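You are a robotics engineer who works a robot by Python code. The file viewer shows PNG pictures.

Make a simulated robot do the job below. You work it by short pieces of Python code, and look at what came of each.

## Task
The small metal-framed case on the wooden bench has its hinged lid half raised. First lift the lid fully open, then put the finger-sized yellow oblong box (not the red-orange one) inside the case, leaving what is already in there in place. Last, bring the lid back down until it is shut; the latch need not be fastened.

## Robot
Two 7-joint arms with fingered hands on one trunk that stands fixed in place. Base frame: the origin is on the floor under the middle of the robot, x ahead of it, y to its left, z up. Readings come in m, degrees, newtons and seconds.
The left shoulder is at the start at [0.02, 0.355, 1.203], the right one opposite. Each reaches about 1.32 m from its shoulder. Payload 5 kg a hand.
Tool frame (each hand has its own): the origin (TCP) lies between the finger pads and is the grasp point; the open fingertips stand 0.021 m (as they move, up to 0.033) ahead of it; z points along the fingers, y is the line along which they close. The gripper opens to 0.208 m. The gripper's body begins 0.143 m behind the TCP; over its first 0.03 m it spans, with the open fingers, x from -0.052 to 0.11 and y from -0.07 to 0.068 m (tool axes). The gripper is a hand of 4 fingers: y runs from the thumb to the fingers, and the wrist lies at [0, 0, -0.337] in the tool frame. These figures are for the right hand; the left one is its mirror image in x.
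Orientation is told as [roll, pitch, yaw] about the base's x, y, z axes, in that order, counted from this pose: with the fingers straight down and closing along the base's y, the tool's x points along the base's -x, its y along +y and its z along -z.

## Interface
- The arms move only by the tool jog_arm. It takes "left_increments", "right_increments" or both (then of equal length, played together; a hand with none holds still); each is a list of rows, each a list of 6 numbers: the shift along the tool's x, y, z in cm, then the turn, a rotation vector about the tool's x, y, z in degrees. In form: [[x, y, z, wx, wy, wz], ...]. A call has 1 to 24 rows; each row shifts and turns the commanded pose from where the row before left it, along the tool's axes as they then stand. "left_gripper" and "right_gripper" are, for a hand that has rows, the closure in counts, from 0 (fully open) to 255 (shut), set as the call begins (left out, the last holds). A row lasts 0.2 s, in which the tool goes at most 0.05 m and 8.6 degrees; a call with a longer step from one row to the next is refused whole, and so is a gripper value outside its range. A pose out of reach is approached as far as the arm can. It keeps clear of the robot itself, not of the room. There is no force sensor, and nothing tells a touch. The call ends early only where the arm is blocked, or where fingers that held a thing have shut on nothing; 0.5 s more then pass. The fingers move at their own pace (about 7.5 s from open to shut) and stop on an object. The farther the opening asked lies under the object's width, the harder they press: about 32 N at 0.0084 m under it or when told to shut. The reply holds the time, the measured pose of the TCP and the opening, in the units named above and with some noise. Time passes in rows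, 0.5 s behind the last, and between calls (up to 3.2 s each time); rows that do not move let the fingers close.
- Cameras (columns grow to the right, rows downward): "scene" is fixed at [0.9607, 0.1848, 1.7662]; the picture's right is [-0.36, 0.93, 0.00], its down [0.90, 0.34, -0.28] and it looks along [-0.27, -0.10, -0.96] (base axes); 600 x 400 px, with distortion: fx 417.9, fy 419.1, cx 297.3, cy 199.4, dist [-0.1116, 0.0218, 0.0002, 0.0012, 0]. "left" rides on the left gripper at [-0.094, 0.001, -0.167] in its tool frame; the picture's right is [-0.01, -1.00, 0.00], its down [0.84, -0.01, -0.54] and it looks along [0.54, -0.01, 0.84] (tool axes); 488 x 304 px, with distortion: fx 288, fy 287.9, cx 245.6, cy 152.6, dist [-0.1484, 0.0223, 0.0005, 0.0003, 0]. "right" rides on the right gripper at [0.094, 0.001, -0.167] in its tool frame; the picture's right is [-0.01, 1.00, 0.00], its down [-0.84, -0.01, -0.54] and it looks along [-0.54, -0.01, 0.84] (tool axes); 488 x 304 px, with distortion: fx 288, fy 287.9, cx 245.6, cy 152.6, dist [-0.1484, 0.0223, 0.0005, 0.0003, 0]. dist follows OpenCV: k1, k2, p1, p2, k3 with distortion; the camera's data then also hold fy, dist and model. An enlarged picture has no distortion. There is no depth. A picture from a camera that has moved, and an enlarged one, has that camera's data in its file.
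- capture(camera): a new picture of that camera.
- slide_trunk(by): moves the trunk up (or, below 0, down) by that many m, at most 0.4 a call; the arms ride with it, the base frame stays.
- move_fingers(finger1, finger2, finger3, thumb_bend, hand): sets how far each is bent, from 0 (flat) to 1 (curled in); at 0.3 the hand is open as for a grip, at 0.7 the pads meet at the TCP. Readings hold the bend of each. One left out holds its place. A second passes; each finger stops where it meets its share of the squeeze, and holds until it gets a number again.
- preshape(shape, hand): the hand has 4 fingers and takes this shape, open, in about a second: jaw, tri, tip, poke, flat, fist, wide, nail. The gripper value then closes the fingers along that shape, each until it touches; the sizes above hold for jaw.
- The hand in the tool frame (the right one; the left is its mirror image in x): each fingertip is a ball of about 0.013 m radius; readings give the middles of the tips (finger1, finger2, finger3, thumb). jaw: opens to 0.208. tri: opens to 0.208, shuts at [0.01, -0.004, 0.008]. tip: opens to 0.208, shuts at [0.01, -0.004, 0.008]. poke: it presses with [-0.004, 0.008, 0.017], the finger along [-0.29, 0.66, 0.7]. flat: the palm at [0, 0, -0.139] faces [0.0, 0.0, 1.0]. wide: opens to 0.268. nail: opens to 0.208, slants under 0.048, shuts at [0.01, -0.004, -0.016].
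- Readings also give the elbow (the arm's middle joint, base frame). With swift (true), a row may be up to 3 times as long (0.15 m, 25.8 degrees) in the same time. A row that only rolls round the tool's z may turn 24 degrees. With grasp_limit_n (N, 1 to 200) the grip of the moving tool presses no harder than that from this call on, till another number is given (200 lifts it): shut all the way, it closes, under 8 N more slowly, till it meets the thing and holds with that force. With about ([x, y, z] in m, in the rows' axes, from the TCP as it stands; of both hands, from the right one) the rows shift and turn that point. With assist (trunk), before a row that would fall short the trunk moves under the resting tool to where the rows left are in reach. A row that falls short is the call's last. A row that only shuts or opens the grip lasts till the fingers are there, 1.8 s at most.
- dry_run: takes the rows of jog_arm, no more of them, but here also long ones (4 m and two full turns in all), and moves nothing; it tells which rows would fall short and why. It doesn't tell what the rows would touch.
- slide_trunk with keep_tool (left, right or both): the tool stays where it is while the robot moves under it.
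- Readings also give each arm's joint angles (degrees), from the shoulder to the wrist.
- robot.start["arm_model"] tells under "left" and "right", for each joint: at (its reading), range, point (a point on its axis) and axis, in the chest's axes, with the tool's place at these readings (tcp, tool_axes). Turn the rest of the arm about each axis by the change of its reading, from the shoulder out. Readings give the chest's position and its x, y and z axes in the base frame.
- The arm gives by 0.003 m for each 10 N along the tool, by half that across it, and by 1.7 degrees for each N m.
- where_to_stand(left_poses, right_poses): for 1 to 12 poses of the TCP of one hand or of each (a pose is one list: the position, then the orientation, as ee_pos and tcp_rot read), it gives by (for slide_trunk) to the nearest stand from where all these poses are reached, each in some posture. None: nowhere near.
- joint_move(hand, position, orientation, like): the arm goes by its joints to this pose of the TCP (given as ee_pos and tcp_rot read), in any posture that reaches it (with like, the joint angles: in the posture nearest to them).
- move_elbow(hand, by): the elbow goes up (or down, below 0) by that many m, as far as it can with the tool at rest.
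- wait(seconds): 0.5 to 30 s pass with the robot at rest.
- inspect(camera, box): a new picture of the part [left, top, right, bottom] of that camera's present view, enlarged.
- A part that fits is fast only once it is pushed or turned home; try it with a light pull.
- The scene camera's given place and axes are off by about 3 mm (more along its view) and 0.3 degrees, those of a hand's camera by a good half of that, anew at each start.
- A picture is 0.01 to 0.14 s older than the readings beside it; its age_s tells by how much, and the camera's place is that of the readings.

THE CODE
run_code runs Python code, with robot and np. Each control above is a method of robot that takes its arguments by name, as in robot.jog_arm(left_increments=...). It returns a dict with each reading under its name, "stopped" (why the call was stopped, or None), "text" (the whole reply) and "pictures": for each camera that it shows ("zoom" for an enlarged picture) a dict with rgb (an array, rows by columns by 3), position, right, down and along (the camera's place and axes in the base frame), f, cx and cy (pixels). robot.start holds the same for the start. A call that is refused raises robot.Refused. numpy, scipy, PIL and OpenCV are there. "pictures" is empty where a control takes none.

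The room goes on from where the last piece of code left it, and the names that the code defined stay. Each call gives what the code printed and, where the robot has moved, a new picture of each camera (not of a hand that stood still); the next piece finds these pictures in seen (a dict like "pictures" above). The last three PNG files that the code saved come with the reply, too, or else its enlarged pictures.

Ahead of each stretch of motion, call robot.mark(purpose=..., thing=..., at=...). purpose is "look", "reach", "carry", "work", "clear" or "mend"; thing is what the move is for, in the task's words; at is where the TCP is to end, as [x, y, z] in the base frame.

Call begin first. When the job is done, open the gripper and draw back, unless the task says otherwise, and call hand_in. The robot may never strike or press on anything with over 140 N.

Request:
begin()

```text
The code runs in /workdir/runs/start0.
time: 0.0
left_ee_pos: [0.5907, 0.326, 1.0033]
left_tcp_rot: [0.1, 0.0, 5.1]
left_width: 0.2079
left_shape: jaw
left_bend: [0.3, 0.3, 0.3, 0.3]
left_fingertips: [[-0.0289, 0.1168, 0.0082], [0.0289, 0.1172, 0.0081], [0.029, -0.1169, 0.0076], [-0.0288, -0.1165, 0.0075]]
left_joint angles: [97.6, 51.5, -82.7, 115.4, -79.9, 99.8, -19.7]
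left_elbow: [0.3634, 0.7314, 1.2559]
right_ee_pos: [0.5484, -0.1596, 1.0321]
right_tcp_rot: [0.0, 0.0, 5.1]
right_width: 0.2079
right_shape: jaw
right_bend: [0.3, 0.3, 0.3, 0.3]
right_fingertips: [[0.0287, 0.1159, 0.0091], [-0.0288, 0.1157, 0.0093], [-0.029, -0.1163, 0.0083], [0.0286, -0.1169, 0.0081]]
right_joint angles: [106.4, 34.9, -88.8, 115.3, -73.3, 93.7, 166.0]
right_elbow: [0.4416, -0.6173, 1.3247]
trunk travel left (down, up): [-0.581, 0.04]
chest position: [0.0006, 0.0006, 1.2028]
chest axes: [[1.0, 0.0, -0.0006], [0.0, 1.0, 0.0], [0.0006, 0.0, 1.0]]
at 0 s; pictures: scene, right, left
```

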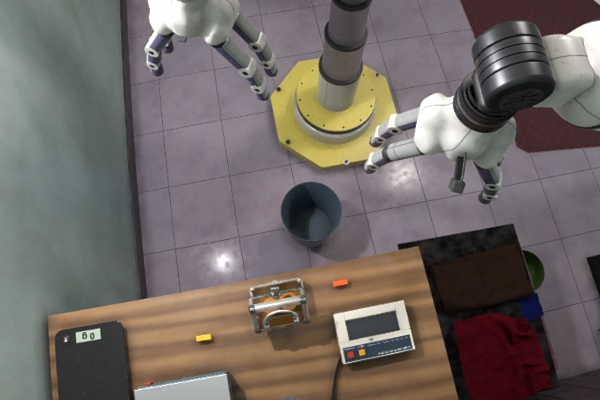

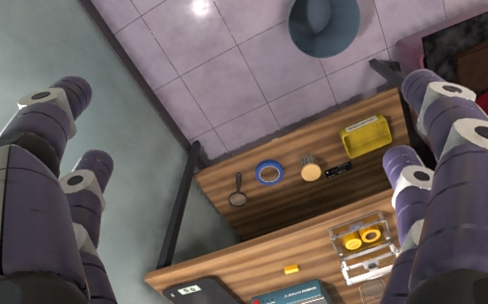

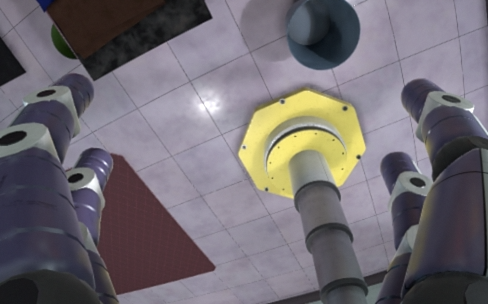

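```python
print(robot.start.keys())
for k,v in robot.start['pictures'].items():
    print(k,{a:b for a,b in v.items() if a!='rgb'})
print(robot.start['arm_model'])
z1=robot.inspect(camera='scene',box=[230,260,330,350])
z2=robot.inspect(camera='right',box=[315,200,415,300])
z3=robot.inspect(camera='scene',box=[120,240,440,400])
for z in (z1,z2,z3):
    print({a:b for a,b in z['pictures']['zoom'].items() if a!='rgb'}, z['pictures']['zoom']['rgb'].shape)
```

```text
dict_keys(['stopped', 'text', 'time', 'left_ee_pos', 'left_tcp_rot', 'left_width', 'left_shape', 'left_bend', 'left_fingertips', 'left_joint angles', 'left_elbow', 'right_ee_pos', 'right_tcp_rot', 'right_width', 'right_shape', 'right_bend', 'right_fingertips', 'right_joint angles', 'right_elbow', 'trunk travel left (down, up)', 'chest position', 'chest axes', 'pictures', 'arm_model'])
scene {'position': array([0.9607, 0.1848, 1.7662]), 'right': array([-0.3558,  0.9346,  0.    ]), 'down': array([ 0.896 ,  0.3411, -0.2843]), 'along': array([-0.2657, -0.1011, -0.9587]), 'f': 417.9, 'cx': 297.3, 'cy': 199.4, 'fy': 419.1, 'dist': array([-0.1116,  0.0218,  0.0002,  0.0012,  0.    ]), 'model': 'radial', 'age_s': 0.025}
right {'position': array([ 0.4533, -0.1625,  1.1978]), 'right': array([-0.0736,  0.9973, -0.    ]), 'down': array([0.841 , 0.0621, 0.5374]), 'along': array([ 0.5359,  0.0395, -0.8434]), 'f': 288.0, 'cx': 245.6, 'cy': 152.6, 'fy': 287.9, 'dist': array([-0.1484,  0.0223,  0.0005,  0.0003,  0.    ]), 'model': 'radial', 'age_s': 0.043}
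left {'position': array([0.6823, 0.3359, 1.1683]), 'right': array([ 1.059e-01, -9.944e-01, -2.000e-04]), 'down': array([-0.838 , -0.0893,  0.5384]), 'along': array([-0.5354, -0.0569, -0.8427]), 'f': 288.0, 'cx': 245.6, 'cy': 152.6, 'fy': 287.9, 'dist': array([-0.1484,  0.0223,  0.0005,  0.0003,  0.    ]), 'model': 'radial', 'age_s': 0.031}
{'left': {'at': [97.62, 51.46, -82.71, 115.38, -79.94, 99.82, -19.73], 'range': [[-66.0, 170.0], [-23.0, 147.0], [-147.0, 147.0], [2.0, 144.0], [-164.0, 164.0], [-115.0, 115.0], [-172.0, 172.0]], 'point': [[0.02, 0.2686, 0.0], [0.02, 0.3553, 0.0], [0.1144, 0.4749, 0.0126], [0.3627, 0.731, 0.0506], [0.4579, 0.6129, 0.0827], [0.5906, 0.327, 0.1375], [0.5906, 0.327, 0.0825]], 'axis': [[0.0, -1.0, 0.0], [-0.1325, 0.0, 0.9912], [-0.6175, -0.7822, -0.0826], [0.2298, -0.079, -0.97], [-0.4149, 0.8936, -0.1711], [0.907, 0.4212, 0.0005], [-0.0007, 0.0003, 1.0]], 'slides': [False, False, False, False, False, False, False], 'tcp': [0.5908, 0.3269, -0.1997], 'tool_axes': [[-0.9959, -0.0903, -0.0006], [-0.0903, 0.9959, -0.0004], [0.0007, -0.0003, -1.0]]}, 'right': {'at': [106.41, 34.86, -88.81, 115.34, -73.3, 93.69, 166.04], 'range': [[-66.0, 170.0], [-23.0, 147.0], [-147.0, 147.0], [2.0, 144.0], [-164.0, 164.0], [-115.0, 115.0], [-172.0, 172.0]], 'point': [[0.02, -0.2686, 0.0], [0.02, -0.3553, 0.0], [0.1404, -0.4427, 0.0354], [0.4413, -0.6161, 0.1249], [0.4995, -0.4738, 0.1453], [0.5485, -0.1584, 0.1659], [0.5485, -0.1584, 0.1109]], 'axis': [[0.0, -1.0, 0.0], [0.2825, 0.0, -0.9593], [0.7871, -0.5715, 0.2318], [-0.2938, -0.017, 0.9557], [0.1532, 0.9861, 0.0646], [-0.9881, 0.1536, -0.0003], [0.0003, 0.0003, -1.0]], 'slides': [False, False, False, False, False, False, False], 'tcp': [0.5486, -0.1583, -0.1712], 'tool_axes': [[-0.996, -0.0893, -0.0003],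 [-0.0893, 0.996, 0.0002], [0.0003, 0.0003, -1.0]]}}
{'position': array([0.9607, 0.1848, 1.7662]), 'right': array([-0.3558,  0.9346,  0.    ]), 'down': array([ 0.896 ,  0.3411, -0.2843]), 'along': array([-0.2657, -0.1011, -0.9587]), 'f': 1793.0, 'cx': 376.0, 'cy': -259.9, 'age_s': 0.025} (396, 600, 3)
{'position': array([ 0.4533, -0.1625,  1.1978]), 'right': array([-0.0736,  0.9973, -0.    ]), 'down': array([0.841 , 0.0621, 0.5374]), 'along': array([ 0.5359,  0.0395, -0.8434]), 'f': 770.1, 'cx': -100.7, 'cy': -128.4, 'age_s': 0.043} (308, 488, 3)
{'position': array([0.9607, 0.1848, 1.7662]), 'right': array([-0.3558,  0.9346,  0.    ]), 'down': array([ 0.896 ,  0.3411, -0.2843]), 'along': array([-0.2657, -0.1011, -0.9587]), 'f': 750.1, 'cx': 334.2, 'cy': 2.7, 'age_s': 0.025} (396, 600, 3)
at 0 s; pictures: 002_zoom.png, 003_zoom.png, 004_zoom.png
```

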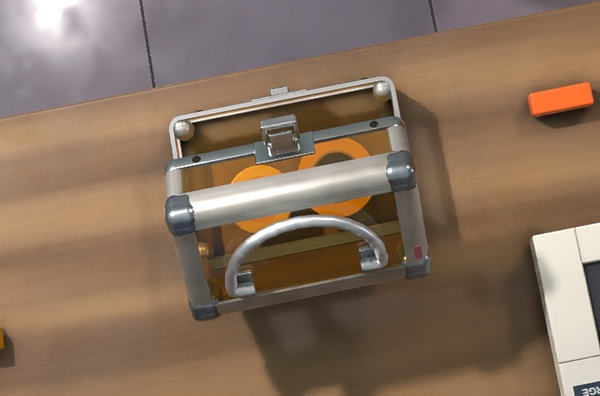

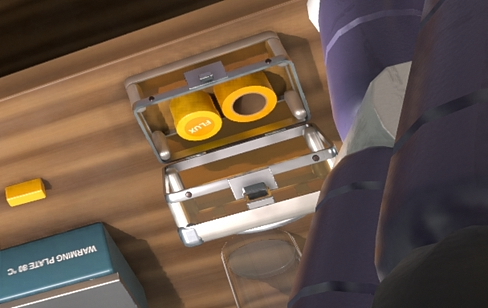

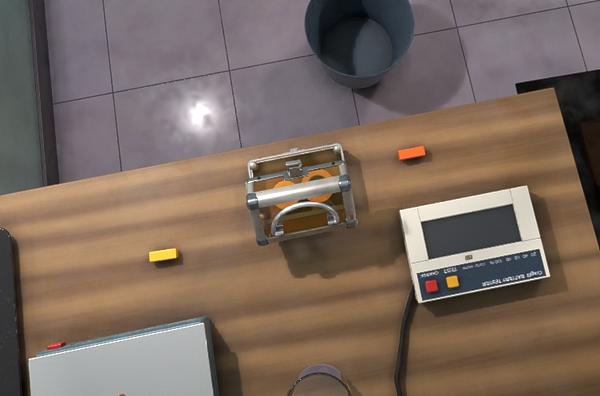

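```python
from PIL import Image, ImageDraw
import cv2
def zoom(cam,box):
    return robot.inspect(camera=cam,box=box)['pictures']['zoom']
def save(p,name,s=2,grid=True):
    im=Image.fromarray(p['rgb'].astype(np.uint8)); im=im.resize((im.width*s,im.height*s),Image.LANCZOS)
    im.save(name)
ZS=zoom('scene',[240,272,320,338]); ZR=zoom('right',[322,205,402,290]); ZR2=zoom('right',[130,180,420,304])
save(ZS,'a.png');save(ZR,'b.png',3);save(ZR2,'c.png',3)
for z in (ZS,ZR,ZR2): print({a:b for a,b in z.items() if a!='rgb'})
```

```text
{'position': array([0.9607, 0.1848, 1.7662]), 'right': array([-0.3558,  0.9346,  0.    ]), 'down': array([ 0.896 ,  0.3411, -0.2843]), 'along': array([-0.2657, -0.1011, -0.9587]), 'f': 2446.0, 'cx': 403.0, 'cy': -425.3, 'age_s': 0.025}
{'position': array([ 0.4533, -0.1625,  1.1978]), 'right': array([-0.0736,  0.9973, -0.    ]), 'down': array([0.841 , 0.0621, 0.5374]), 'along': array([ 0.5359,  0.0395, -0.8434]), 'f': 919.7, 'cx': -152.0, 'cy': -169.9, 'age_s': 0.043}
{'position': array([ 0.4533, -0.1625,  1.1978]), 'right': array([-0.0736,  0.9973, -0.    ]), 'down': array([0.841 , 0.0621, 0.5374]), 'along': array([ 0.5359,  0.0395, -0.8434]), 'f': 441.1, 'cx': 190.1, 'cy': 19.6, 'age_s': 0.043}
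at 0 s; pictures: a.png, b.png, c.png
```

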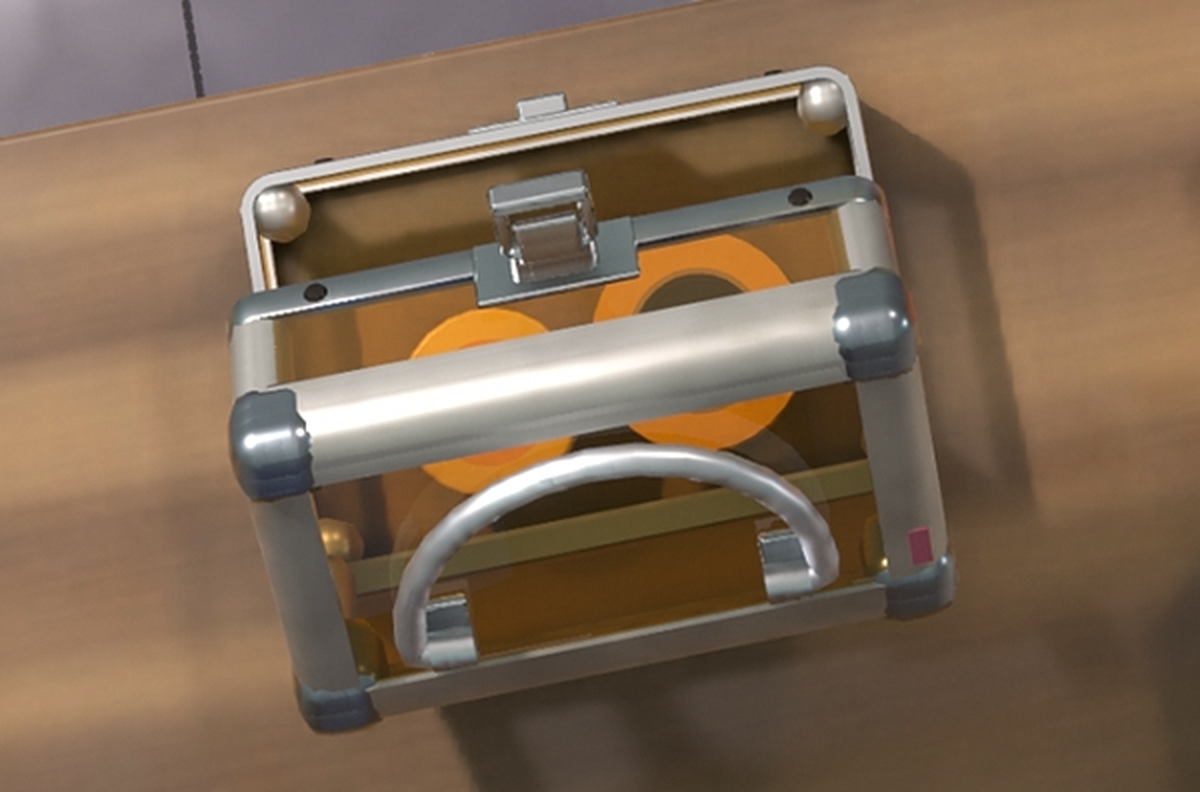

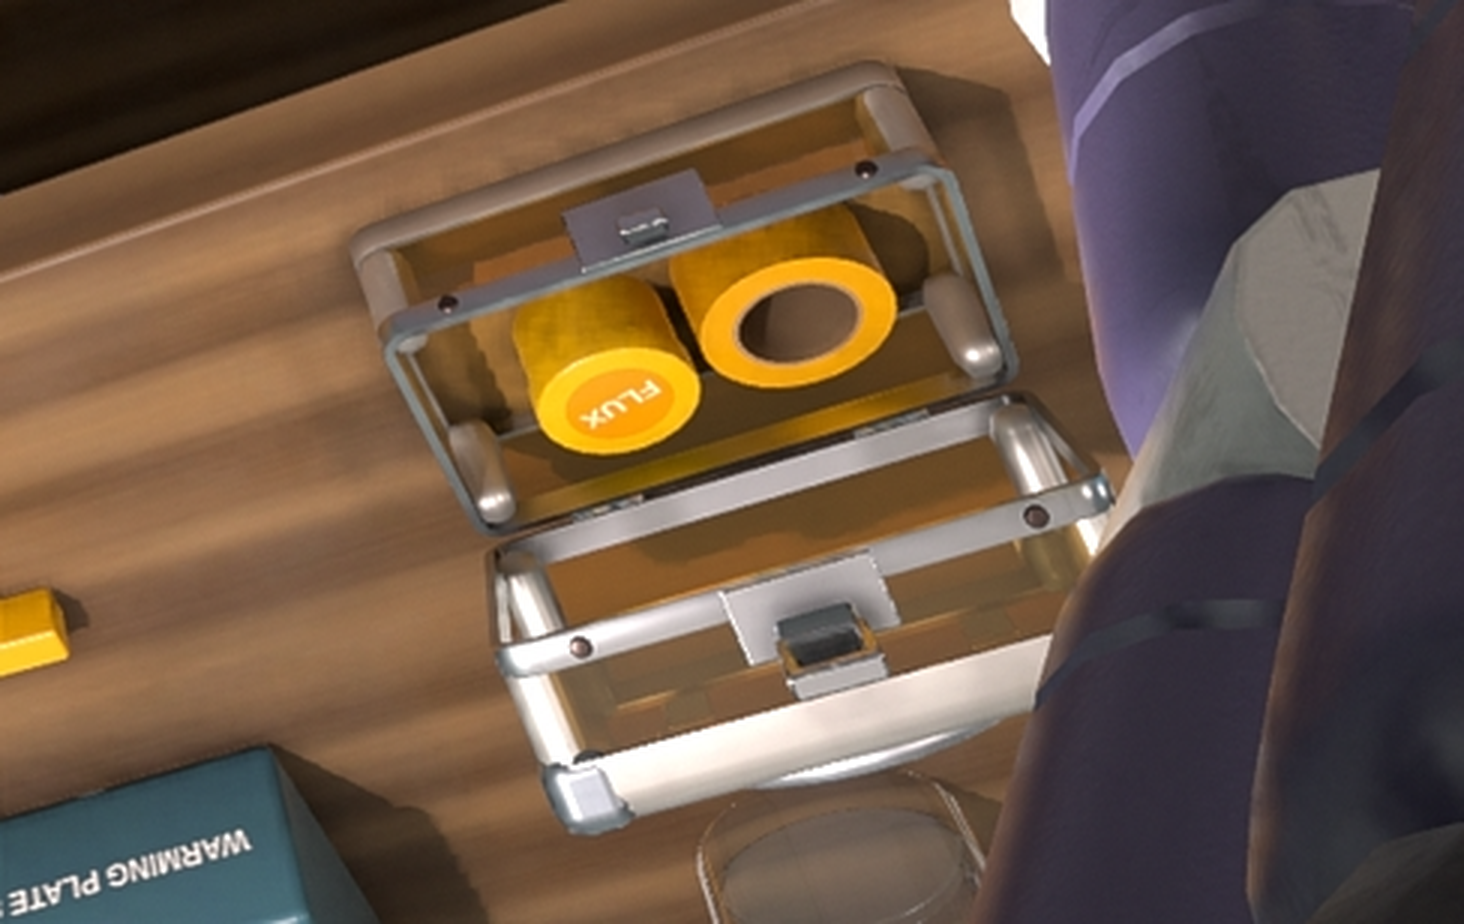

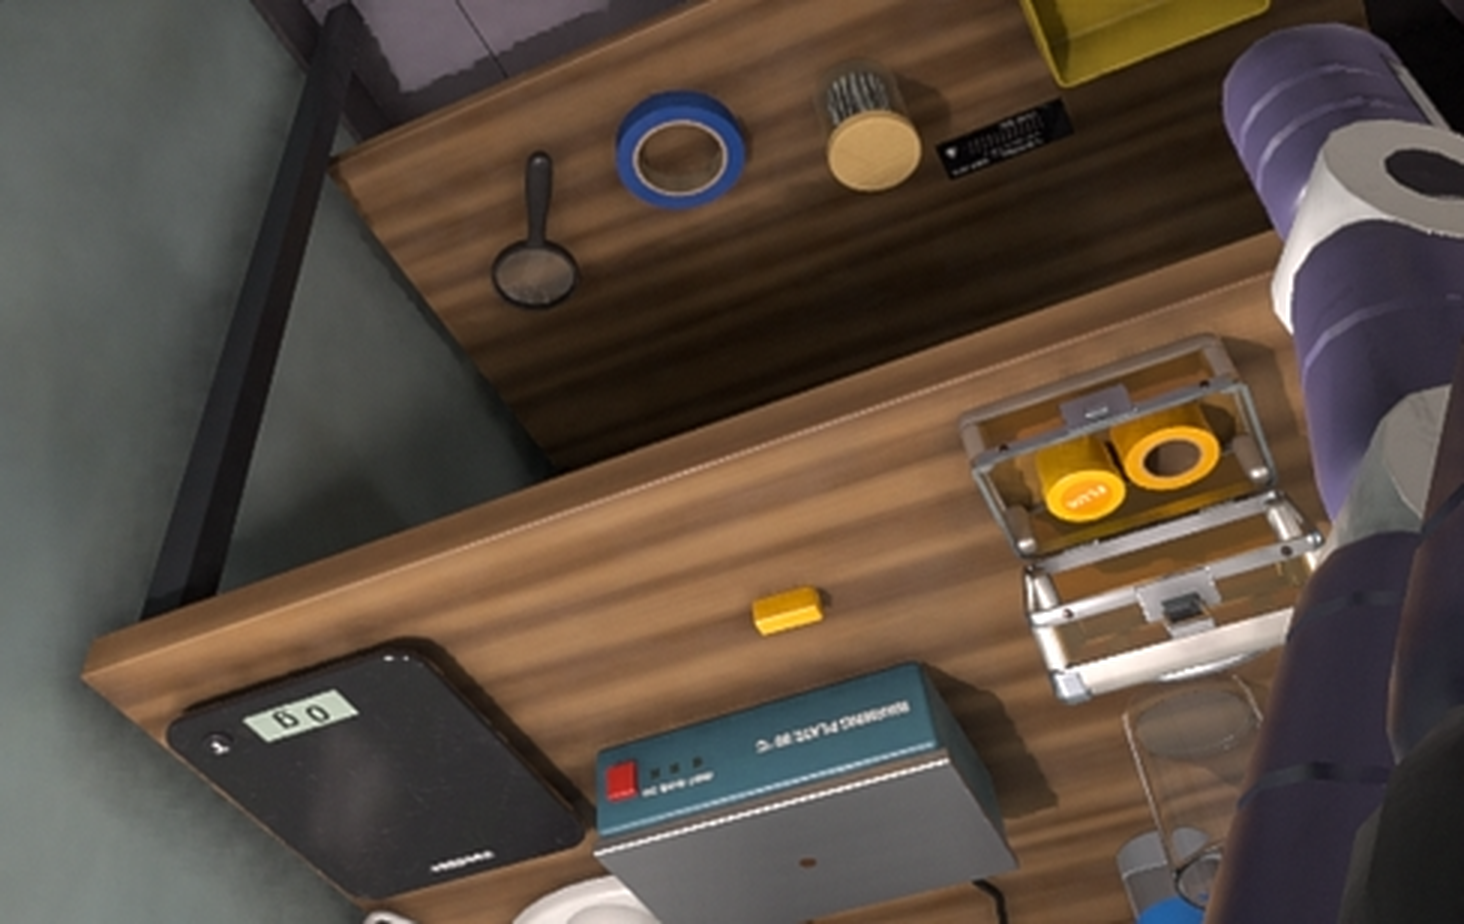

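```python
np.set_printoptions(precision=4,suppress=True)
def ray(p,u,v,s=1):
    u=(u+0.5)/s-0.5; v=(v+0.5)/s-0.5
    if 'dist' in p and p['dist'] is not None:
        K=np.array([[p['f'],0,p['cx']],[0,p.get('fy',p['f']),p['cy']],[0,0,1]])
        x,y=cv2.undistortPoints(np.array([[[u,v]]],float),K,np.array(p['dist']))[0,0]
    else:
        x=(u-p['cx'])/p['f']; y=(v-p['cy'])/p['f']
    d=np.array(p['along'])+x*np.array(p['right'])+y*np.array(p['down'])
    return np.array(p['position']),d/np.linalg.norm(d)
def tri(*rs):
    A=np.zeros((3,3));b=np.zeros(3)
    for o,d in rs:
        M=np.eye(3)-np.outer(d,d);A+=M;b+=M@o
    X=np.linalg.solve(A,b)
    return X,[round(float(np.linalg.norm(np.cross(X-o,d))),4) for o,d in rs]
def onz(r,z):
    o,d=r; return o+d*(z-o[2])/d[2]
def proj(p,X,s=1):
    X=np.atleast_2d(X)-p['position']
    x=X@p['right']/(X@p['along']); y=X@p['down']/(X@p['along'])
    if 'dist' in p and p['dist'] is not None:
        k1,k2,p1,p2,k3=p['dist']; r2=x*x+y*y; k=1+k1*r2+k2*r2**2+k3*r2**3
        x,y=x*k+2*p1*x*y+p2*(r2+2*x*x), y*k+p1*(r2+2*y*y)+2*p2*x*y
    uv=np.c_[p['f']*x+p['cx'],p.get('fy',p['f'])*y+p['cy']]
    return (uv+0.5)*s-0.5
F={'brivR':((323,161),(448,303)),'brivL':((773,73),(866,169)),'lrivR':((315,292),(581,647)),'lrivL':((799,197),(1036,517)),
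'plate_lid_lowR':((473,249),(721,593)),'plate_lid_lowL':((632,217),(872,551)),'plate_lid_upR':((479,306),(750,665)),'plate_lid_upL':((638,274),(900,622)),
'latch topR':((491,190),(797,697)),'latch topL':((583,172),(886,673)),
'postFR':((282,212),(408,338)),'postFL':((822,106),(915,175)),'postBR':((338,540),(497,505)),
'lidcornerR':((270,445),(588,797)),'fluxtop':((492,400),(618,400)),'tapetop':((702,341),(798,322)),'hook':((541,100),(645,226))}
P={}
for k,(a,b) in F.items():
    X,e=tri(ray(ZS,*a,2),ray(ZR,*b,3)); P[k]=X; print(k,X,e)
YS=zoom('scene',[170,315,240,361]); YR=zoom('right',[262,250,322,290])
save(YS,'a.png');save(YR,'b.png',3)
```

```text
brivR [0.9155 0.0683 0.7821] [0.0028, 0.0028]
brivL [0.8674 0.1454 0.783 ] [0.003, 0.003]
lrivR [0.9408 0.0838 0.8487] [0.0026, 0.0026]
lrivL [0.8929 0.1607 0.8493] [0.003, 0.003]
plate_lid_lowR [0.9232 0.1079 0.8474] [0.0028, 0.0028]
plate_lid_lowL [0.9073 0.1333 0.848 ] [0.003, 0.003]
plate_lid_upR [0.9326 0.1134 0.8569] [0.0026, 0.0026]
plate_lid_upL [0.9168 0.1385 0.857 ] [0.0029, 0.0029]
latch topR [0.9138 0.1094 0.8768] [0.0025, 0.0025]
latch topL [0.9049 0.1236 0.877 ] [0.0026, 0.0026]
postFR [0.9279 0.0636 0.7811] [0.0018, 0.0018]
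postFL [0.8697 0.1569 0.7818] [0.0033, 0.0033]
postBR [0.9816 0.0976 0.7822] [0.0017, 0.0017]
lidcornerR [0.9686 0.0882 0.8639] [0.0026, 0.0026]
fluxtop [0.9462 0.1161 0.7802] [0.0024, 0.0024]
tapetop [0.9208 0.1504 0.7775] [0.0027, 0.0027]
hook [0.8888 0.1043 0.782 ] [0.0031, 0.0031]
at 0 s; pictures: a.png, b.png
```

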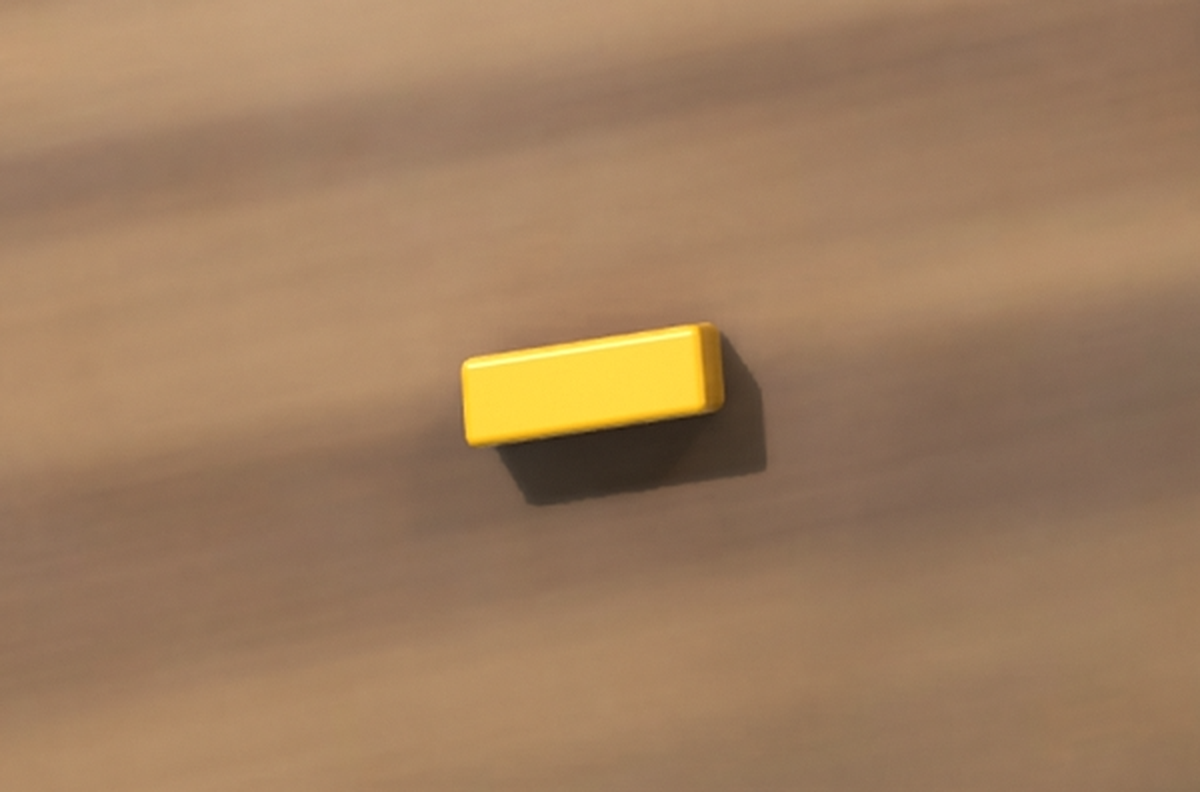

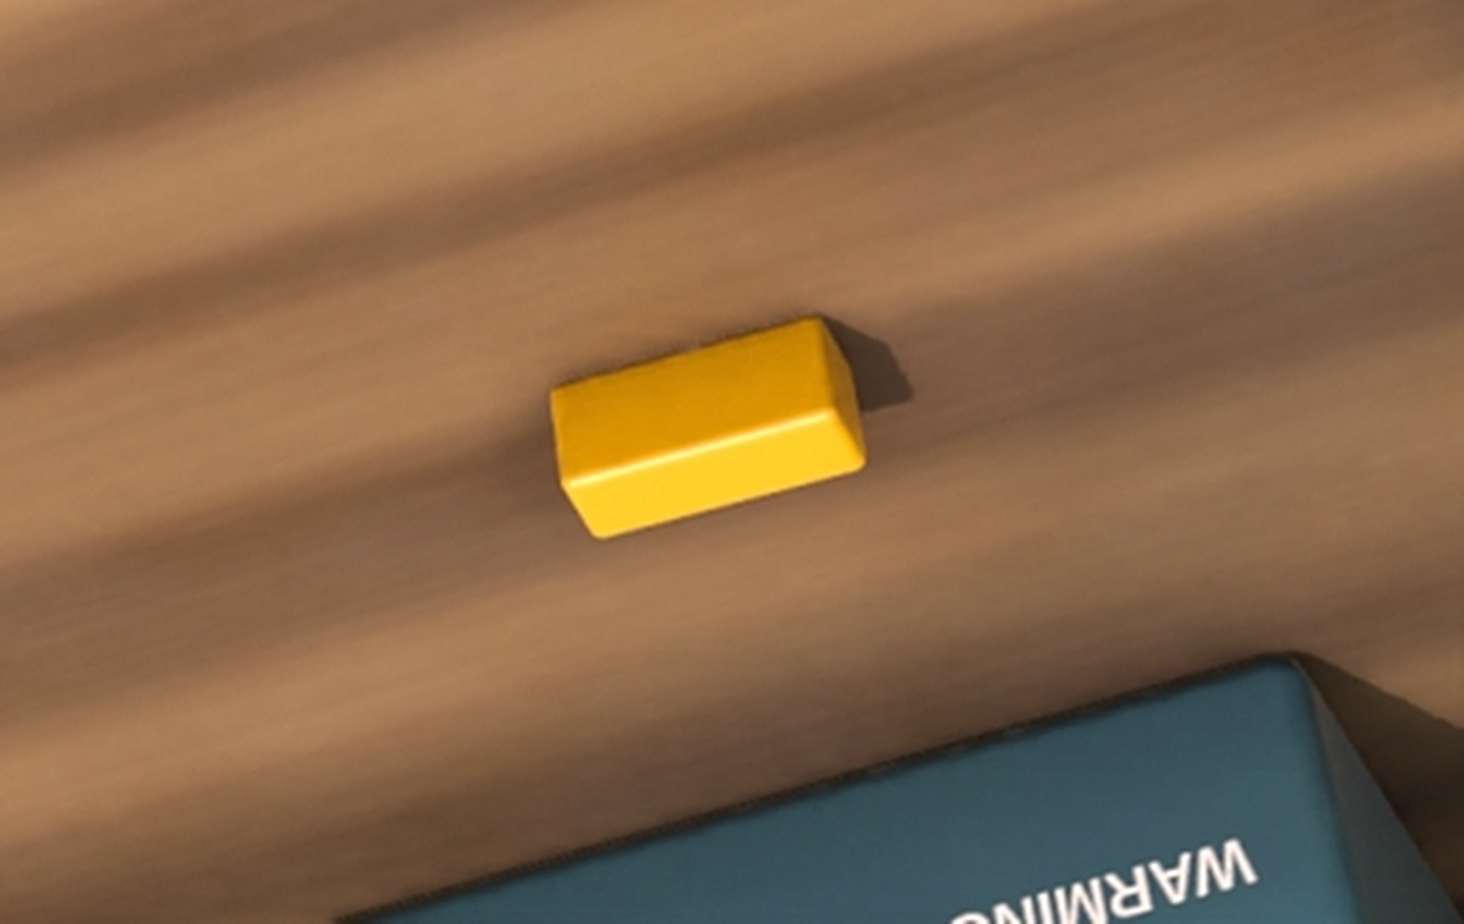

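```python
Fy={'FR':((462,361),(566,486)),'FL':((698,324),(832,412)),'BL':((708,413),(867,466)),'BR':((470,448),(598,541))}
Y={}
for k,(a,b) in Fy.items():
    X,e=tri(ray(YS,*a,2),ray(YR,*b,3)); Y[k]=X; print(k,X,e)
print('bottom FL',tri(ray(YS,719,322,2),ray(YR,820,315,3)))
for z in (0.735,0.74,0.745):
    print(z,onz(ray(YR,820,315,3),z),onz(ray(YR,551,389,3),z))
print(onz(ray(YR,832,412,3),Y['FL'][2]),onz(ray(YR,566,486,3),Y['FR'][2]))
# case frame
a=(P['brivL']-P['brivR']+P['lrivL']-P['lrivR']);a[2]=0;a/=np.linalg.norm(a)
u=np.array([a[1],-a[0],0]);print(a,u,np.degrees(np.arctan2(u[1],u[0])))
O=(P['brivL']+P['brivR'])/2;O[2]=0
Cm=np.array([u,a,[0,0,1]])
def C(X): return Cm@(X-O)
for k in P: print(k,C(P[k]))
for k in Y: print(k,C(Y[k]))
print('rim in right cam')
for z in (0.785,):
  for uv in [(385,348),(955,168),(1018,372),(487,535),(650,272),(760,465),(760,455)]:
    print(uv,C(onz(ray(ZR,*uv,3),z)))
  for uv in [(245,183),(850,62),(540,118),(540,137),(250,280),(868,165),(610,510),(610,540)]:
    print(uv,C(onz(ray(ZS,*uv,2),z)))
```

```text
FR [ 1.0736 -0.0203  0.7675] [0.0021, 0.0021]
FL [1.0573 0.0086 0.7675] [0.0019, 0.0019]
BL [1.0677 0.0147 0.767 ] [0.0019, 0.0019]
BR [ 1.0839 -0.0146  0.7673] [0.0018, 0.0018]
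bottom FL (array([1.0572, 0.0091, 0.7547]), [0.002, 0.002])
0.735 [1.0825 0.0184 0.735 ] [ 1.0995 -0.0125  0.735 ]
0.74 [1.0757 0.0165 0.74  ] [ 1.0925 -0.0141  0.74  ]
0.745 [1.0689 0.0145 0.745 ] [ 1.0855 -0.0157  0.745 ]
[1.056  0.0102 0.7675] [ 1.0722 -0.0186  0.7675]
[-0.5286  0.8488  0.    ] [0.8488 0.5286 0.    ] 31.914028884125436
brivR [ 0.     -0.0454  0.7821]
brivL [-0.      0.0454  0.783 ]
lrivR [ 0.0297 -0.0456  0.8487]
lrivL [0.0298 0.045  0.8493]
plate_lid_lowR [ 0.0275 -0.0158  0.8474]
plate_lid_lowL [0.0274 0.0141 0.848 ]
plate_lid_upR [ 0.0384 -0.0161  0.8569]
plate_lid_upL [0.0383 0.0135 0.857 ]
latch topR [ 0.0203 -0.0096  0.8768]
latch topL [0.0203 0.0071 0.877 ]
postFR [ 0.0081 -0.056   0.7811]
postFL [0.008  0.054  0.7818]
postBR [ 0.0717 -0.0555  0.7822]
lidcornerR [ 0.0557 -0.0566  0.8639]
fluxtop [ 0.0514 -0.021   0.7802]
tapetop [0.048  0.0215 0.7775]
hook [-0.0036 -0.0007  0.782 ]
FR [ 0.0875 -0.2042  0.7675]
FL [ 0.0888 -0.171   0.7675]
BL [ 0.1009 -0.1714  0.767 ]
BR [ 0.0992 -0.2048  0.7673]
rim in right cam
(385, 348) [ 0.0038 -0.0591  0.785 ]
(955, 168) [0.0057 0.0649 0.785 ]
(1018, 372) [0.0769 0.0631 0.785 ]
(487, 535) [ 0.077  -0.0587  0.785 ]
(650, 272) [ 0.0071 -0.0006  0.785 ]
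(760, 465) [0.0818 0.0042 0.785 ]
(760, 455) [0.0783 0.0051 0.785 ]
(245, 183) [ 0.0015 -0.0637  0.785 ]
(850, 62) [0.0012 0.0577 0.785 ]
(540, 118) [ 0.0002 -0.0045  0.785 ]
(540, 137) [ 0.0038 -0.0052  0.785 ]
(250, 280) [ 0.0201 -0.0658  0.785 ]
(868, 165) [0.0216 0.0573 0.785 ]
(610, 510) [ 0.0763 -0.0044  0.785 ]
(610, 540) [ 0.0818 -0.0054  0.785 ]
at 0 s; pictures: none, as the robot has not moved
```

```python
from scipy.spatial.transform import Rotation as Rot, Slerp
R0=np.diag([-1.,1,-1])
def rpy2R(r): return Rot.from_euler('xyz',r,degrees=True).as_matrix()@R0
def R2rpy(R): return Rot.from_matrix(R@R0.T).as_euler('xyz',degrees=True)
def W(c): return O+Cm.T@np.array(c,float)
az=31.9
print('handle apex',C(tri(ray(ZS,620,462,2),ray(ZR,880,757,3))[0]))
S0=robot.start['pictures']['scene']
for n,uv,z in [('orange',(340,283),0.765),('tester NR',(333,314),0.79),('tester FR',(343,364),0.79),('glass',(289,398),0.76),('plate',(227,373),0.82)]:
    print(n,C(onz(ray(S0,*uv),z)))
for name,pos in [('box',[1.07,-0.003,0.765]),('in',W([0.018,-0.01,0.77])),('behind',W([0.14,0,0.86]))]:
  for t in (0,10,15,20,25,30,35):
    r=robot.where_to_stand(right_poses=[list(map(float,pos))+[0,-t,az]])
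    print(name,t,r['text'][:150].replace('\n',' | '))
h1=zoom('scene',[355,100,445,185]);h2=zoom('scene',[200,20,290,110]);h3=zoom('right',[0,60,160,220])
save(h1,'a.png');save(h2,'b.png');save(h3,'c.png')
```

```text
handle apex [0.0704 0.002  0.8633]
orange [0.0304 0.1464 0.765 ]
tester NR [0.0973 0.1127 0.79  ]
tester FR [0.2081 0.1116 0.79  ]
glass [ 0.2599 -0.021   0.76  ]
plate [ 0.176  -0.1392  0.82  ]
box 0 by: None
box 10 by: None
box 15 by: None
box 20 by: None
box 25 by: None
box 30 by: -0.4
box 35 by: -0.1
in 0 by: None
in 10 by: None
in 15 by: 0.0
in 20 by: -0.1
in 25 by: -0.1
in 30 by: -0.1
in 35 by: -0.1
behind 0 by: None
behind 10 by: None
behind 15 by: None
behind 20 by: None
behind 25 by: None
behind 30 by: None
behind 35 by: -0.1
at 0 s; pictures: scene, a.png, b.png, c.png
```

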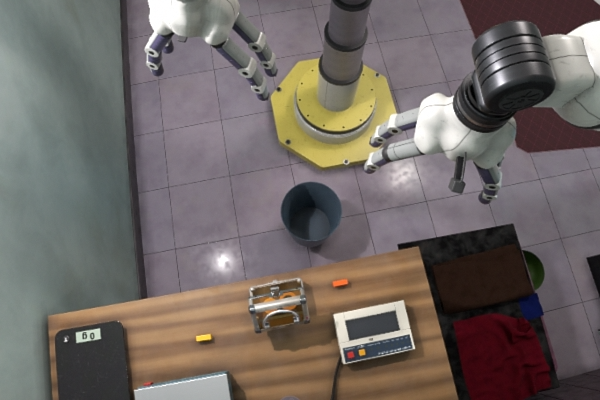

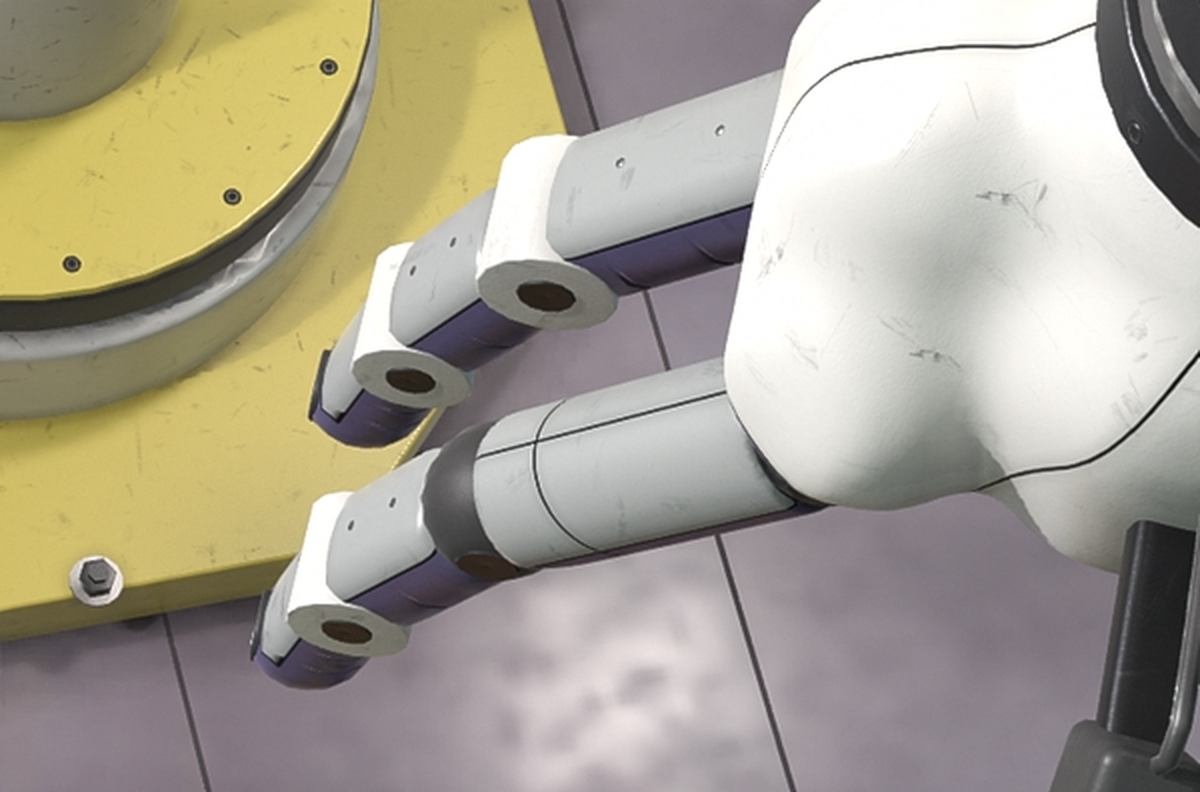

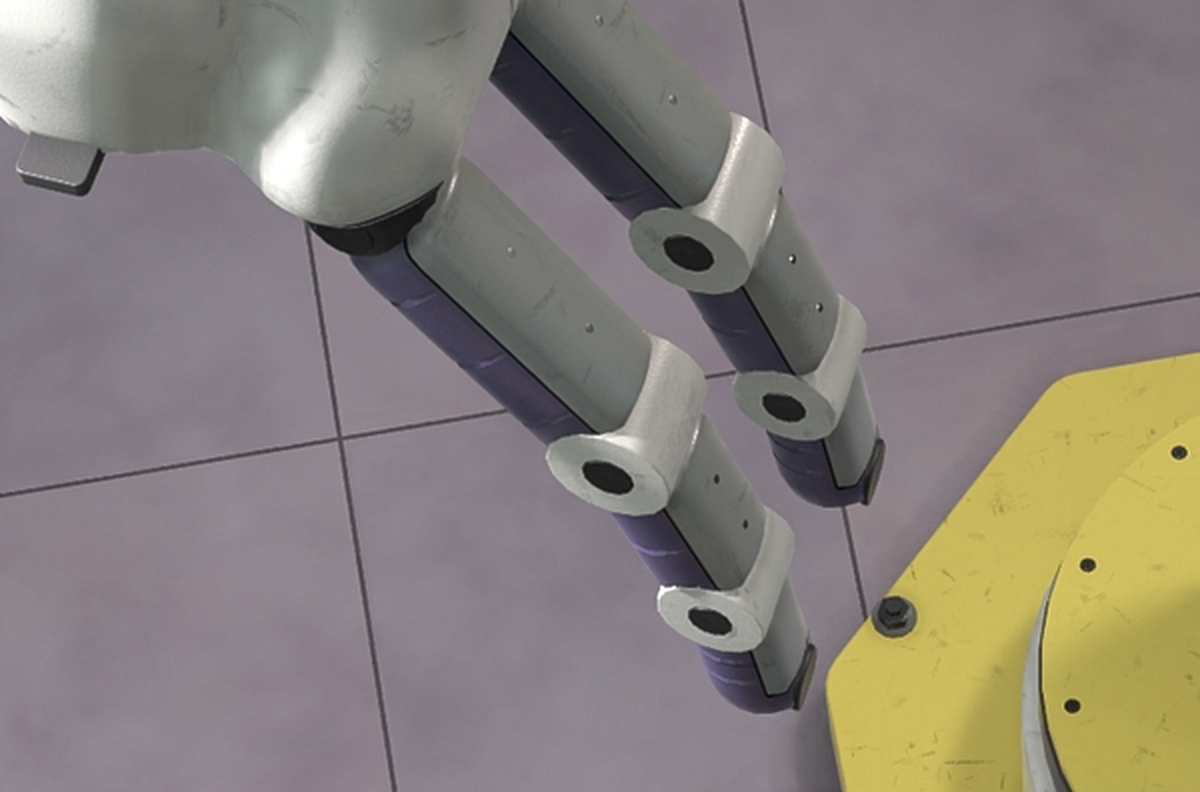

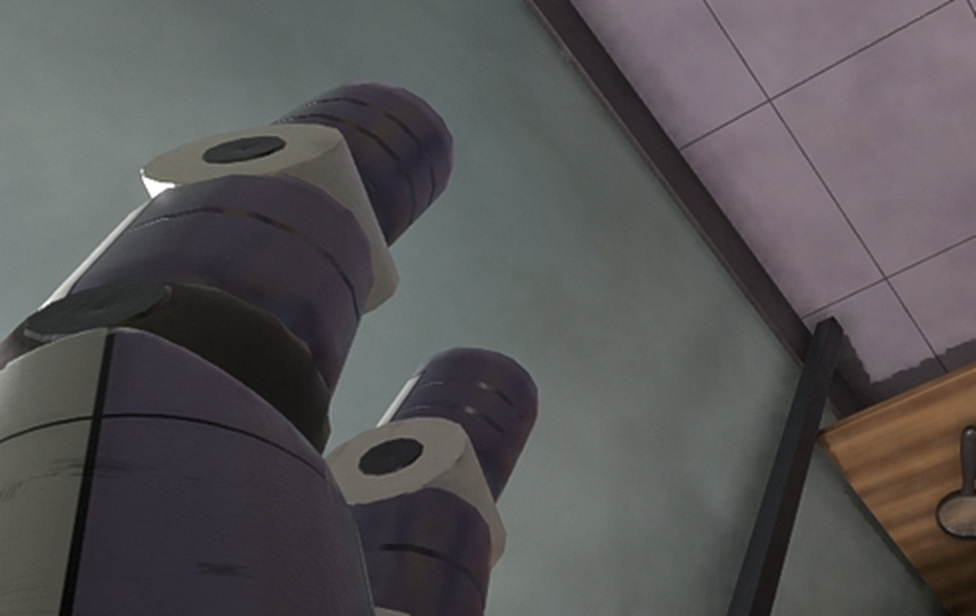

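```python
from scipy.optimize import least_squares
AM=robot.start['arm_model']
def fk(h,q,chest=np.array([0.0006,0.0006,1.2028])):
    m=AM[h];R=np.eye(3);t=np.zeros(3);pts=[]
    for i in range(7):
        p=np.array(m['point'][i]);ax=np.array(m['axis'][i]);ax/=np.linalg.norm(ax)
        pts.append(R@p+t+chest)
        Ri=Rot.from_rotvec(ax*np.radians(q[i]-m['at'][i])).as_matrix()
        t=R@(p-Ri@p)+t;R=R@Ri
    return R@np.array(m['tcp'])+t+chest,R@np.array(m['tool_axes']).T,np.array(pts)
for e in (2,10,20,30,40,60):
    q=list(AM['right']['at']);q[3]=e
    pts=fk('right',q)[2];print(e,np.linalg.norm(pts[5]-pts[1]))
def ik(h,p,R,q0,dz=0):
    ch=np.array([0.0006,0.0006,1.2028+dz]);rg=np.array(AM[h]['range'])
    def f(q):
        a,b,_=fk(h,q,ch);return np.r_[(a-p)*100,Rot.from_matrix(b@R.T).as_rotvec()*30,(q-q0)*0.0005]
    s=least_squares(f,np.clip(q0,rg[:,0]+.1,rg[:,1]-.1),bounds=(rg[:,0],rg[:,1]))
    return s.x.round(0),round(float(np.linalg.norm(s.fun[:6])),2)
def Rt(t,yaw=az,roll=0): return rpy2R([roll,-t,yaw])
def row(p0,Ra,p1,Rb):
    return [float(x) for x in np.r_[Ra.T@(p1-p0)*100,Rot.from_matrix(Ra.T@Rb).as_rotvec(degrees=True)]]
st=robot.start
for h in ('right','left'):
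  p0=np.array(st[h+'_ee_pos']);Ra=rpy2R(st[h+'_tcp_rot'])
  sh=np.array([0.0206,0.356 if h=='left' else -0.3547,1.2028])
  for name,pos in [('box',np.array([1.07,-0.003,0.755])),('in',W([0.018,-0.01,0.76])),('behind',W([0.14,0,0.85]))]:
    print(h,name,[(t,[round(float(np.linalg.norm(pos-Rt(t)[:,2]*0.337-sh-[0,0,dz])),3) for dz in (0,-0.13)]) for t in (0,10,20,25,30,35)])
p0=np.array(st['right_ee_pos']);Ra=rpy2R(st['right_tcp_rot'])
for t in (25,30,35,40):
    print(t,robot.dry_run(right_increments=[row(p0,Ra,np.array([1.07,-0.003,0.765]),Rt(t))])['text'])
```

```text
2 0.9811882000744168
10 0.9827964012643151
20 0.9780853960689035
30 0.9659426180778834
40 0.9464609436896221
60 0.8861322708181802
right box [(0, [1.112, 1.107]), (10, [1.056, 1.05]), (20, [1.004, 0.995]), (25, [0.979, 0.969]), (30, [0.956, 0.944]), (35, [0.936, 0.921])]
right in [(0, [1.01, 1.005]), (10, [0.952, 0.946]), (20, [0.898, 0.889]), (25, [0.873, 0.862]), (30, [0.85, 0.837]), (35, [0.829, 0.813])]
right behind [(0, [1.125, 1.131]), (10, [1.067, 1.072]), (20, [1.011, 1.015]), (25, [0.984, 0.987]), (30, [0.959, 0.96]), (35, [0.936, 0.934])]
left box [(0, [1.115, 1.109]), (10, [1.079, 1.073]), (20, [1.048, 1.04]), (25, [1.035, 1.025]), (30, [1.023, 1.011]), (35, [1.013, 0.999])]
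left in [(0, [0.931, 0.926]), (10, [0.894, 0.887]), (20, [0.861, 0.852]), (25, [0.847, 0.836]), (30, [0.835, 0.821]), (35, [0.824, 0.808])]
left behind [(0, [1.005, 1.012]), (10, [0.963, 0.968]), (20, [0.923, 0.927]), (25, [0.905, 0.908]), (30, [0.889, 0.89]), (35, [0.874, 0.873])]
25 every row is in reach
right fingertips at the last pose, as now bent (base frame): [[0.99, 0.085, 0.744], [1.034, 0.113, 0.768], [1.157, -0.084, 0.768], [1.113, -0.113, 0.745]]
30 every row is in reach
right fingertips at the last pose, as now bent (base frame): [[0.991, 0.086, 0.742], [1.034, 0.113, 0.771], [1.157, -0.084, 0.771], [1.114, -0.112, 0.743]]
35 every row is in reach
right fingertips at the last pose, as now bent (base frame): [[0.993, 0.087, 0.74], [1.033, 0.112, 0.773], [1.156, -0.085, 0.773], [1.116, -0.111, 0.741]]
40 every row is in reach
right fingertips at the last pose, as now bent (base frame): [[0.995, 0.088, 0.739], [1.033, 0.112, 0.776], [1.155, -0.085, 0.776], [1.117, -0.11, 0.739]]
at 0 s; pictures: scene
```

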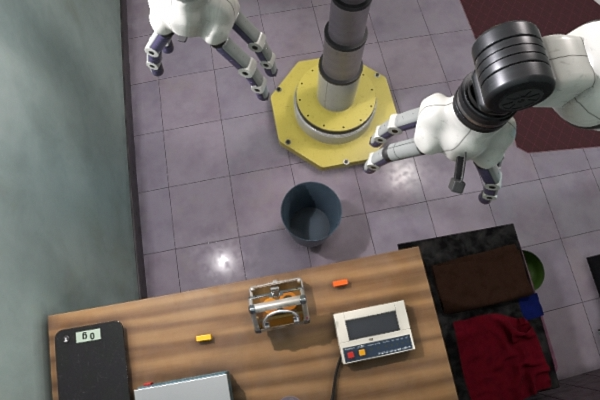

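```python
pre=W([-0.04,0,0.86])
robot.mark(purpose='reach',thing='lid of the case',at=[float(x) for x in pre])
r=robot.preshape(shape='nail',hand='right');print(r['text'])
```

```text
time: 0.9
left_ee_pos: [0.5907, 0.326, 1.0033]
left_tcp_rot: [0.1, 0.0, 5.1]
left_width: 0.2079
left_shape: jaw
left_bend: [0.3, 0.3, 0.3, 0.3]
left_fingertips: [[-0.0289, 0.1168, 0.0082], [0.0289, 0.1172, 0.0081], [0.029, -0.1169, 0.0076], [-0.0288, -0.1165, 0.0075]]
left_joint angles: [97.6, 51.5, -82.7, 115.4, -79.9, 99.8, -19.7]
left_elbow: [0.3634, 0.7314, 1.2559]
right_ee_pos: [0.5484, -0.1596, 1.032]
right_tcp_rot: [0.0, 0.0, 5.1]
right_width: 0.2079
right_shape: nail
right_bend: [0.3, 0.3, 0.3, 0.3]
right_fingertips: [[0.0287, 0.1159, 0.0091], [-0.0288, 0.1157, 0.0093], [-0.029, -0.1163, 0.0083], [0.0286, -0.1169, 0.0081]]
right_joint angles: [106.4, 34.9, -88.8, 115.3, -73.3, 93.7, 166.0]
right_elbow: [0.4416, -0.6173, 1.3247]
trunk travel left (down, up): [-0.581, 0.04]
chest position: [0.0007, 0.0006, 1.2028]
chest axes: [[1.0, 0.0, -0.0006], [0.0, 1.0, 0.0], [0.0006, 0.0, 1.0]]
at 1 s; pictures: scene
```

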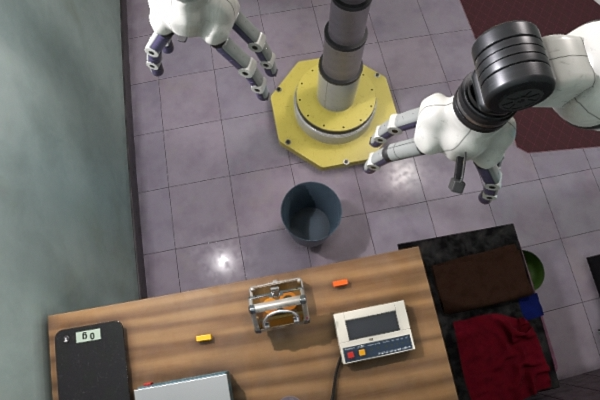

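```python
cmd={'p':np.array(r['right_ee_pos']),'R':rpy2R(r['right_tcp_rot'])}
def rows_from(poses,p0=None,Ra=None):
    p0=cmd['p'] if p0 is None else p0; Ra=cmd['R'] if Ra is None else Ra
    out=[]
    for p,R in poses:
        out.append(row(p0,Ra,p,R));p0,Ra=p,R
    return out
def ease(n):
    s=np.arange(1,n+1)/n; return 0.35*s+0.65*(3*s*s-2*s**3)
def line(p1,R1,n,via=None,p0=None,Ra=None):
    p0=cmd['p'] if p0 is None else p0; Ra=cmd['R'] if Ra is None else Ra
    sl=Slerp([0,1],Rot.from_matrix([Ra,R1]));cp=[p0]+(via or [])+[p1];out=[]
    for s in ease(n):
        s=min(s,1.);c=[np.array(x,float) for x in cp]
        while len(c)>1: c=[(1-s)*c[i]+s*c[i+1] for i in range(len(c)-1)]
        out.append((c[0],sl(s).as_matrix()))
    return out
def show(r):
    p=np.array(r['right_ee_pos']);R=rpy2R(r['right_tcp_rot'])
    print('t',r['time'],'stopped',r['stopped'],'pos',p,'case',C(p),'rot',r['right_tcp_rot'],'err',p-cmd['p'])
    print('width',r['right_width'],'bend',r['right_bend'],'tips',r['right_fingertips'],'q',r['right_joint angles'])
    print('tips case',np.array([C(p+R@np.array(t)) for t in r['right_fingertips']]))
def go(poses,grip=None,**kw):
    global last
    rows=rows_from(poses)
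    d=robot.dry_run(right_increments=rows)['text']
    if not d.startswith('every row is in reach'):
        print(d);raise RuntimeError('not in reach')
    if grip is not None: kw['right_gripper']=grip
    last=robot.jog_arm(right_increments=rows,**kw)
    cmd['p'],cmd['R']=poses[-1]
    show(last);return last
def mark(pu,th,p): robot.mark(purpose=pu,thing=th,at=[float(x) for x in p])
pre=W([-0.05,0,0.855])
mark('reach','lid of the case',pre)
r=go(line(pre,Rt(28),20),grip=198)
```

```text
t 5.3 stopped None pos [0.8504 0.0838 0.8531] case [-0.047   0.0022  0.8531] rot [-0.3, -27.6, 32.1] err [ 0.0014  0.0034 -0.0019]
width 0.0474 bend [0.66, 0.66, 0.66, 0.52] tips [[0.029, 0.0363, -0.0152], [-0.029, 0.0363, -0.0151], [-0.0288, -0.0357, -0.0147], [0.0289, -0.0367, -0.0146]] q [90.7, 12.2, -96.6, 82.9, -107.8, 62.8, 134.3]
tips case [[-0.0798  0.0384  0.853 ]
 [-0.0283  0.0386  0.8797]
 [-0.0283 -0.0334  0.8796]
 [-0.0793 -0.0346  0.8528]]
at 5 s; pictures: scene, right
```

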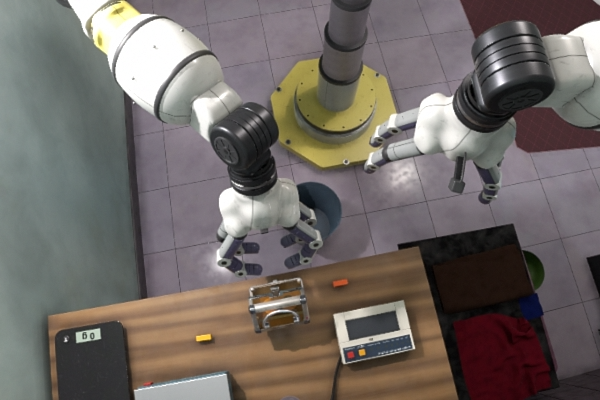

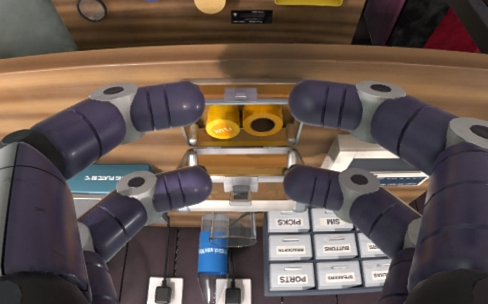

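```python
R1=seen['right'];S1=seen['scene']
ZR1=zoom('right',[165,70,325,170]);ZR1b=zoom('right',[165,135,325,235]);ZS1=zoom('scene',[205,195,335,290])
save(ZR1,'a.png',3);save(ZR1b,'b.png',3);save(ZS1,'c.png',2)
for z in (R1,ZR1,ZR1b): print({a:b for a,b in z.items() if a!='rgb'})
rr=robot.capture(camera='right');print(rr['text'])
```

```text
{'position': array([0.712 , 0.0016, 0.9583]), 'right': array([-0.5173,  0.8558,  0.0017]), 'down': array([0.4253, 0.2554, 0.8683]), 'along': array([ 0.7426,  0.4498, -0.4962]), 'f': 288.0, 'cx': 245.6, 'cy': 152.6, 'fy': 287.9, 'dist': array([-0.1484,  0.0223,  0.0005,  0.0003,  0.    ]), 'model': 'radial', 'age_s': 0.032}
{'position': array([0.712 , 0.0016, 0.9583]), 'right': array([-0.5173,  0.8558,  0.0017]), 'down': array([0.4253, 0.2554, 0.8683]), 'along': array([ 0.7426,  0.4498, -0.4962]), 'f': 856.9, 'cx': 245.9, 'cy': 253.9, 'age_s': 0.032}
{'position': array([0.712 , 0.0016, 0.9583]), 'right': array([-0.5173,  0.8558,  0.0017]), 'down': array([0.4253, 0.2554, 0.8683]), 'along': array([ 0.7426,  0.4498, -0.4962]), 'f': 857.5, 'cx': 245.8, 'cy': 54.9, 'age_s': 0.032}
taken
at 5 s; pictures: a.png, b.png, c.png
```

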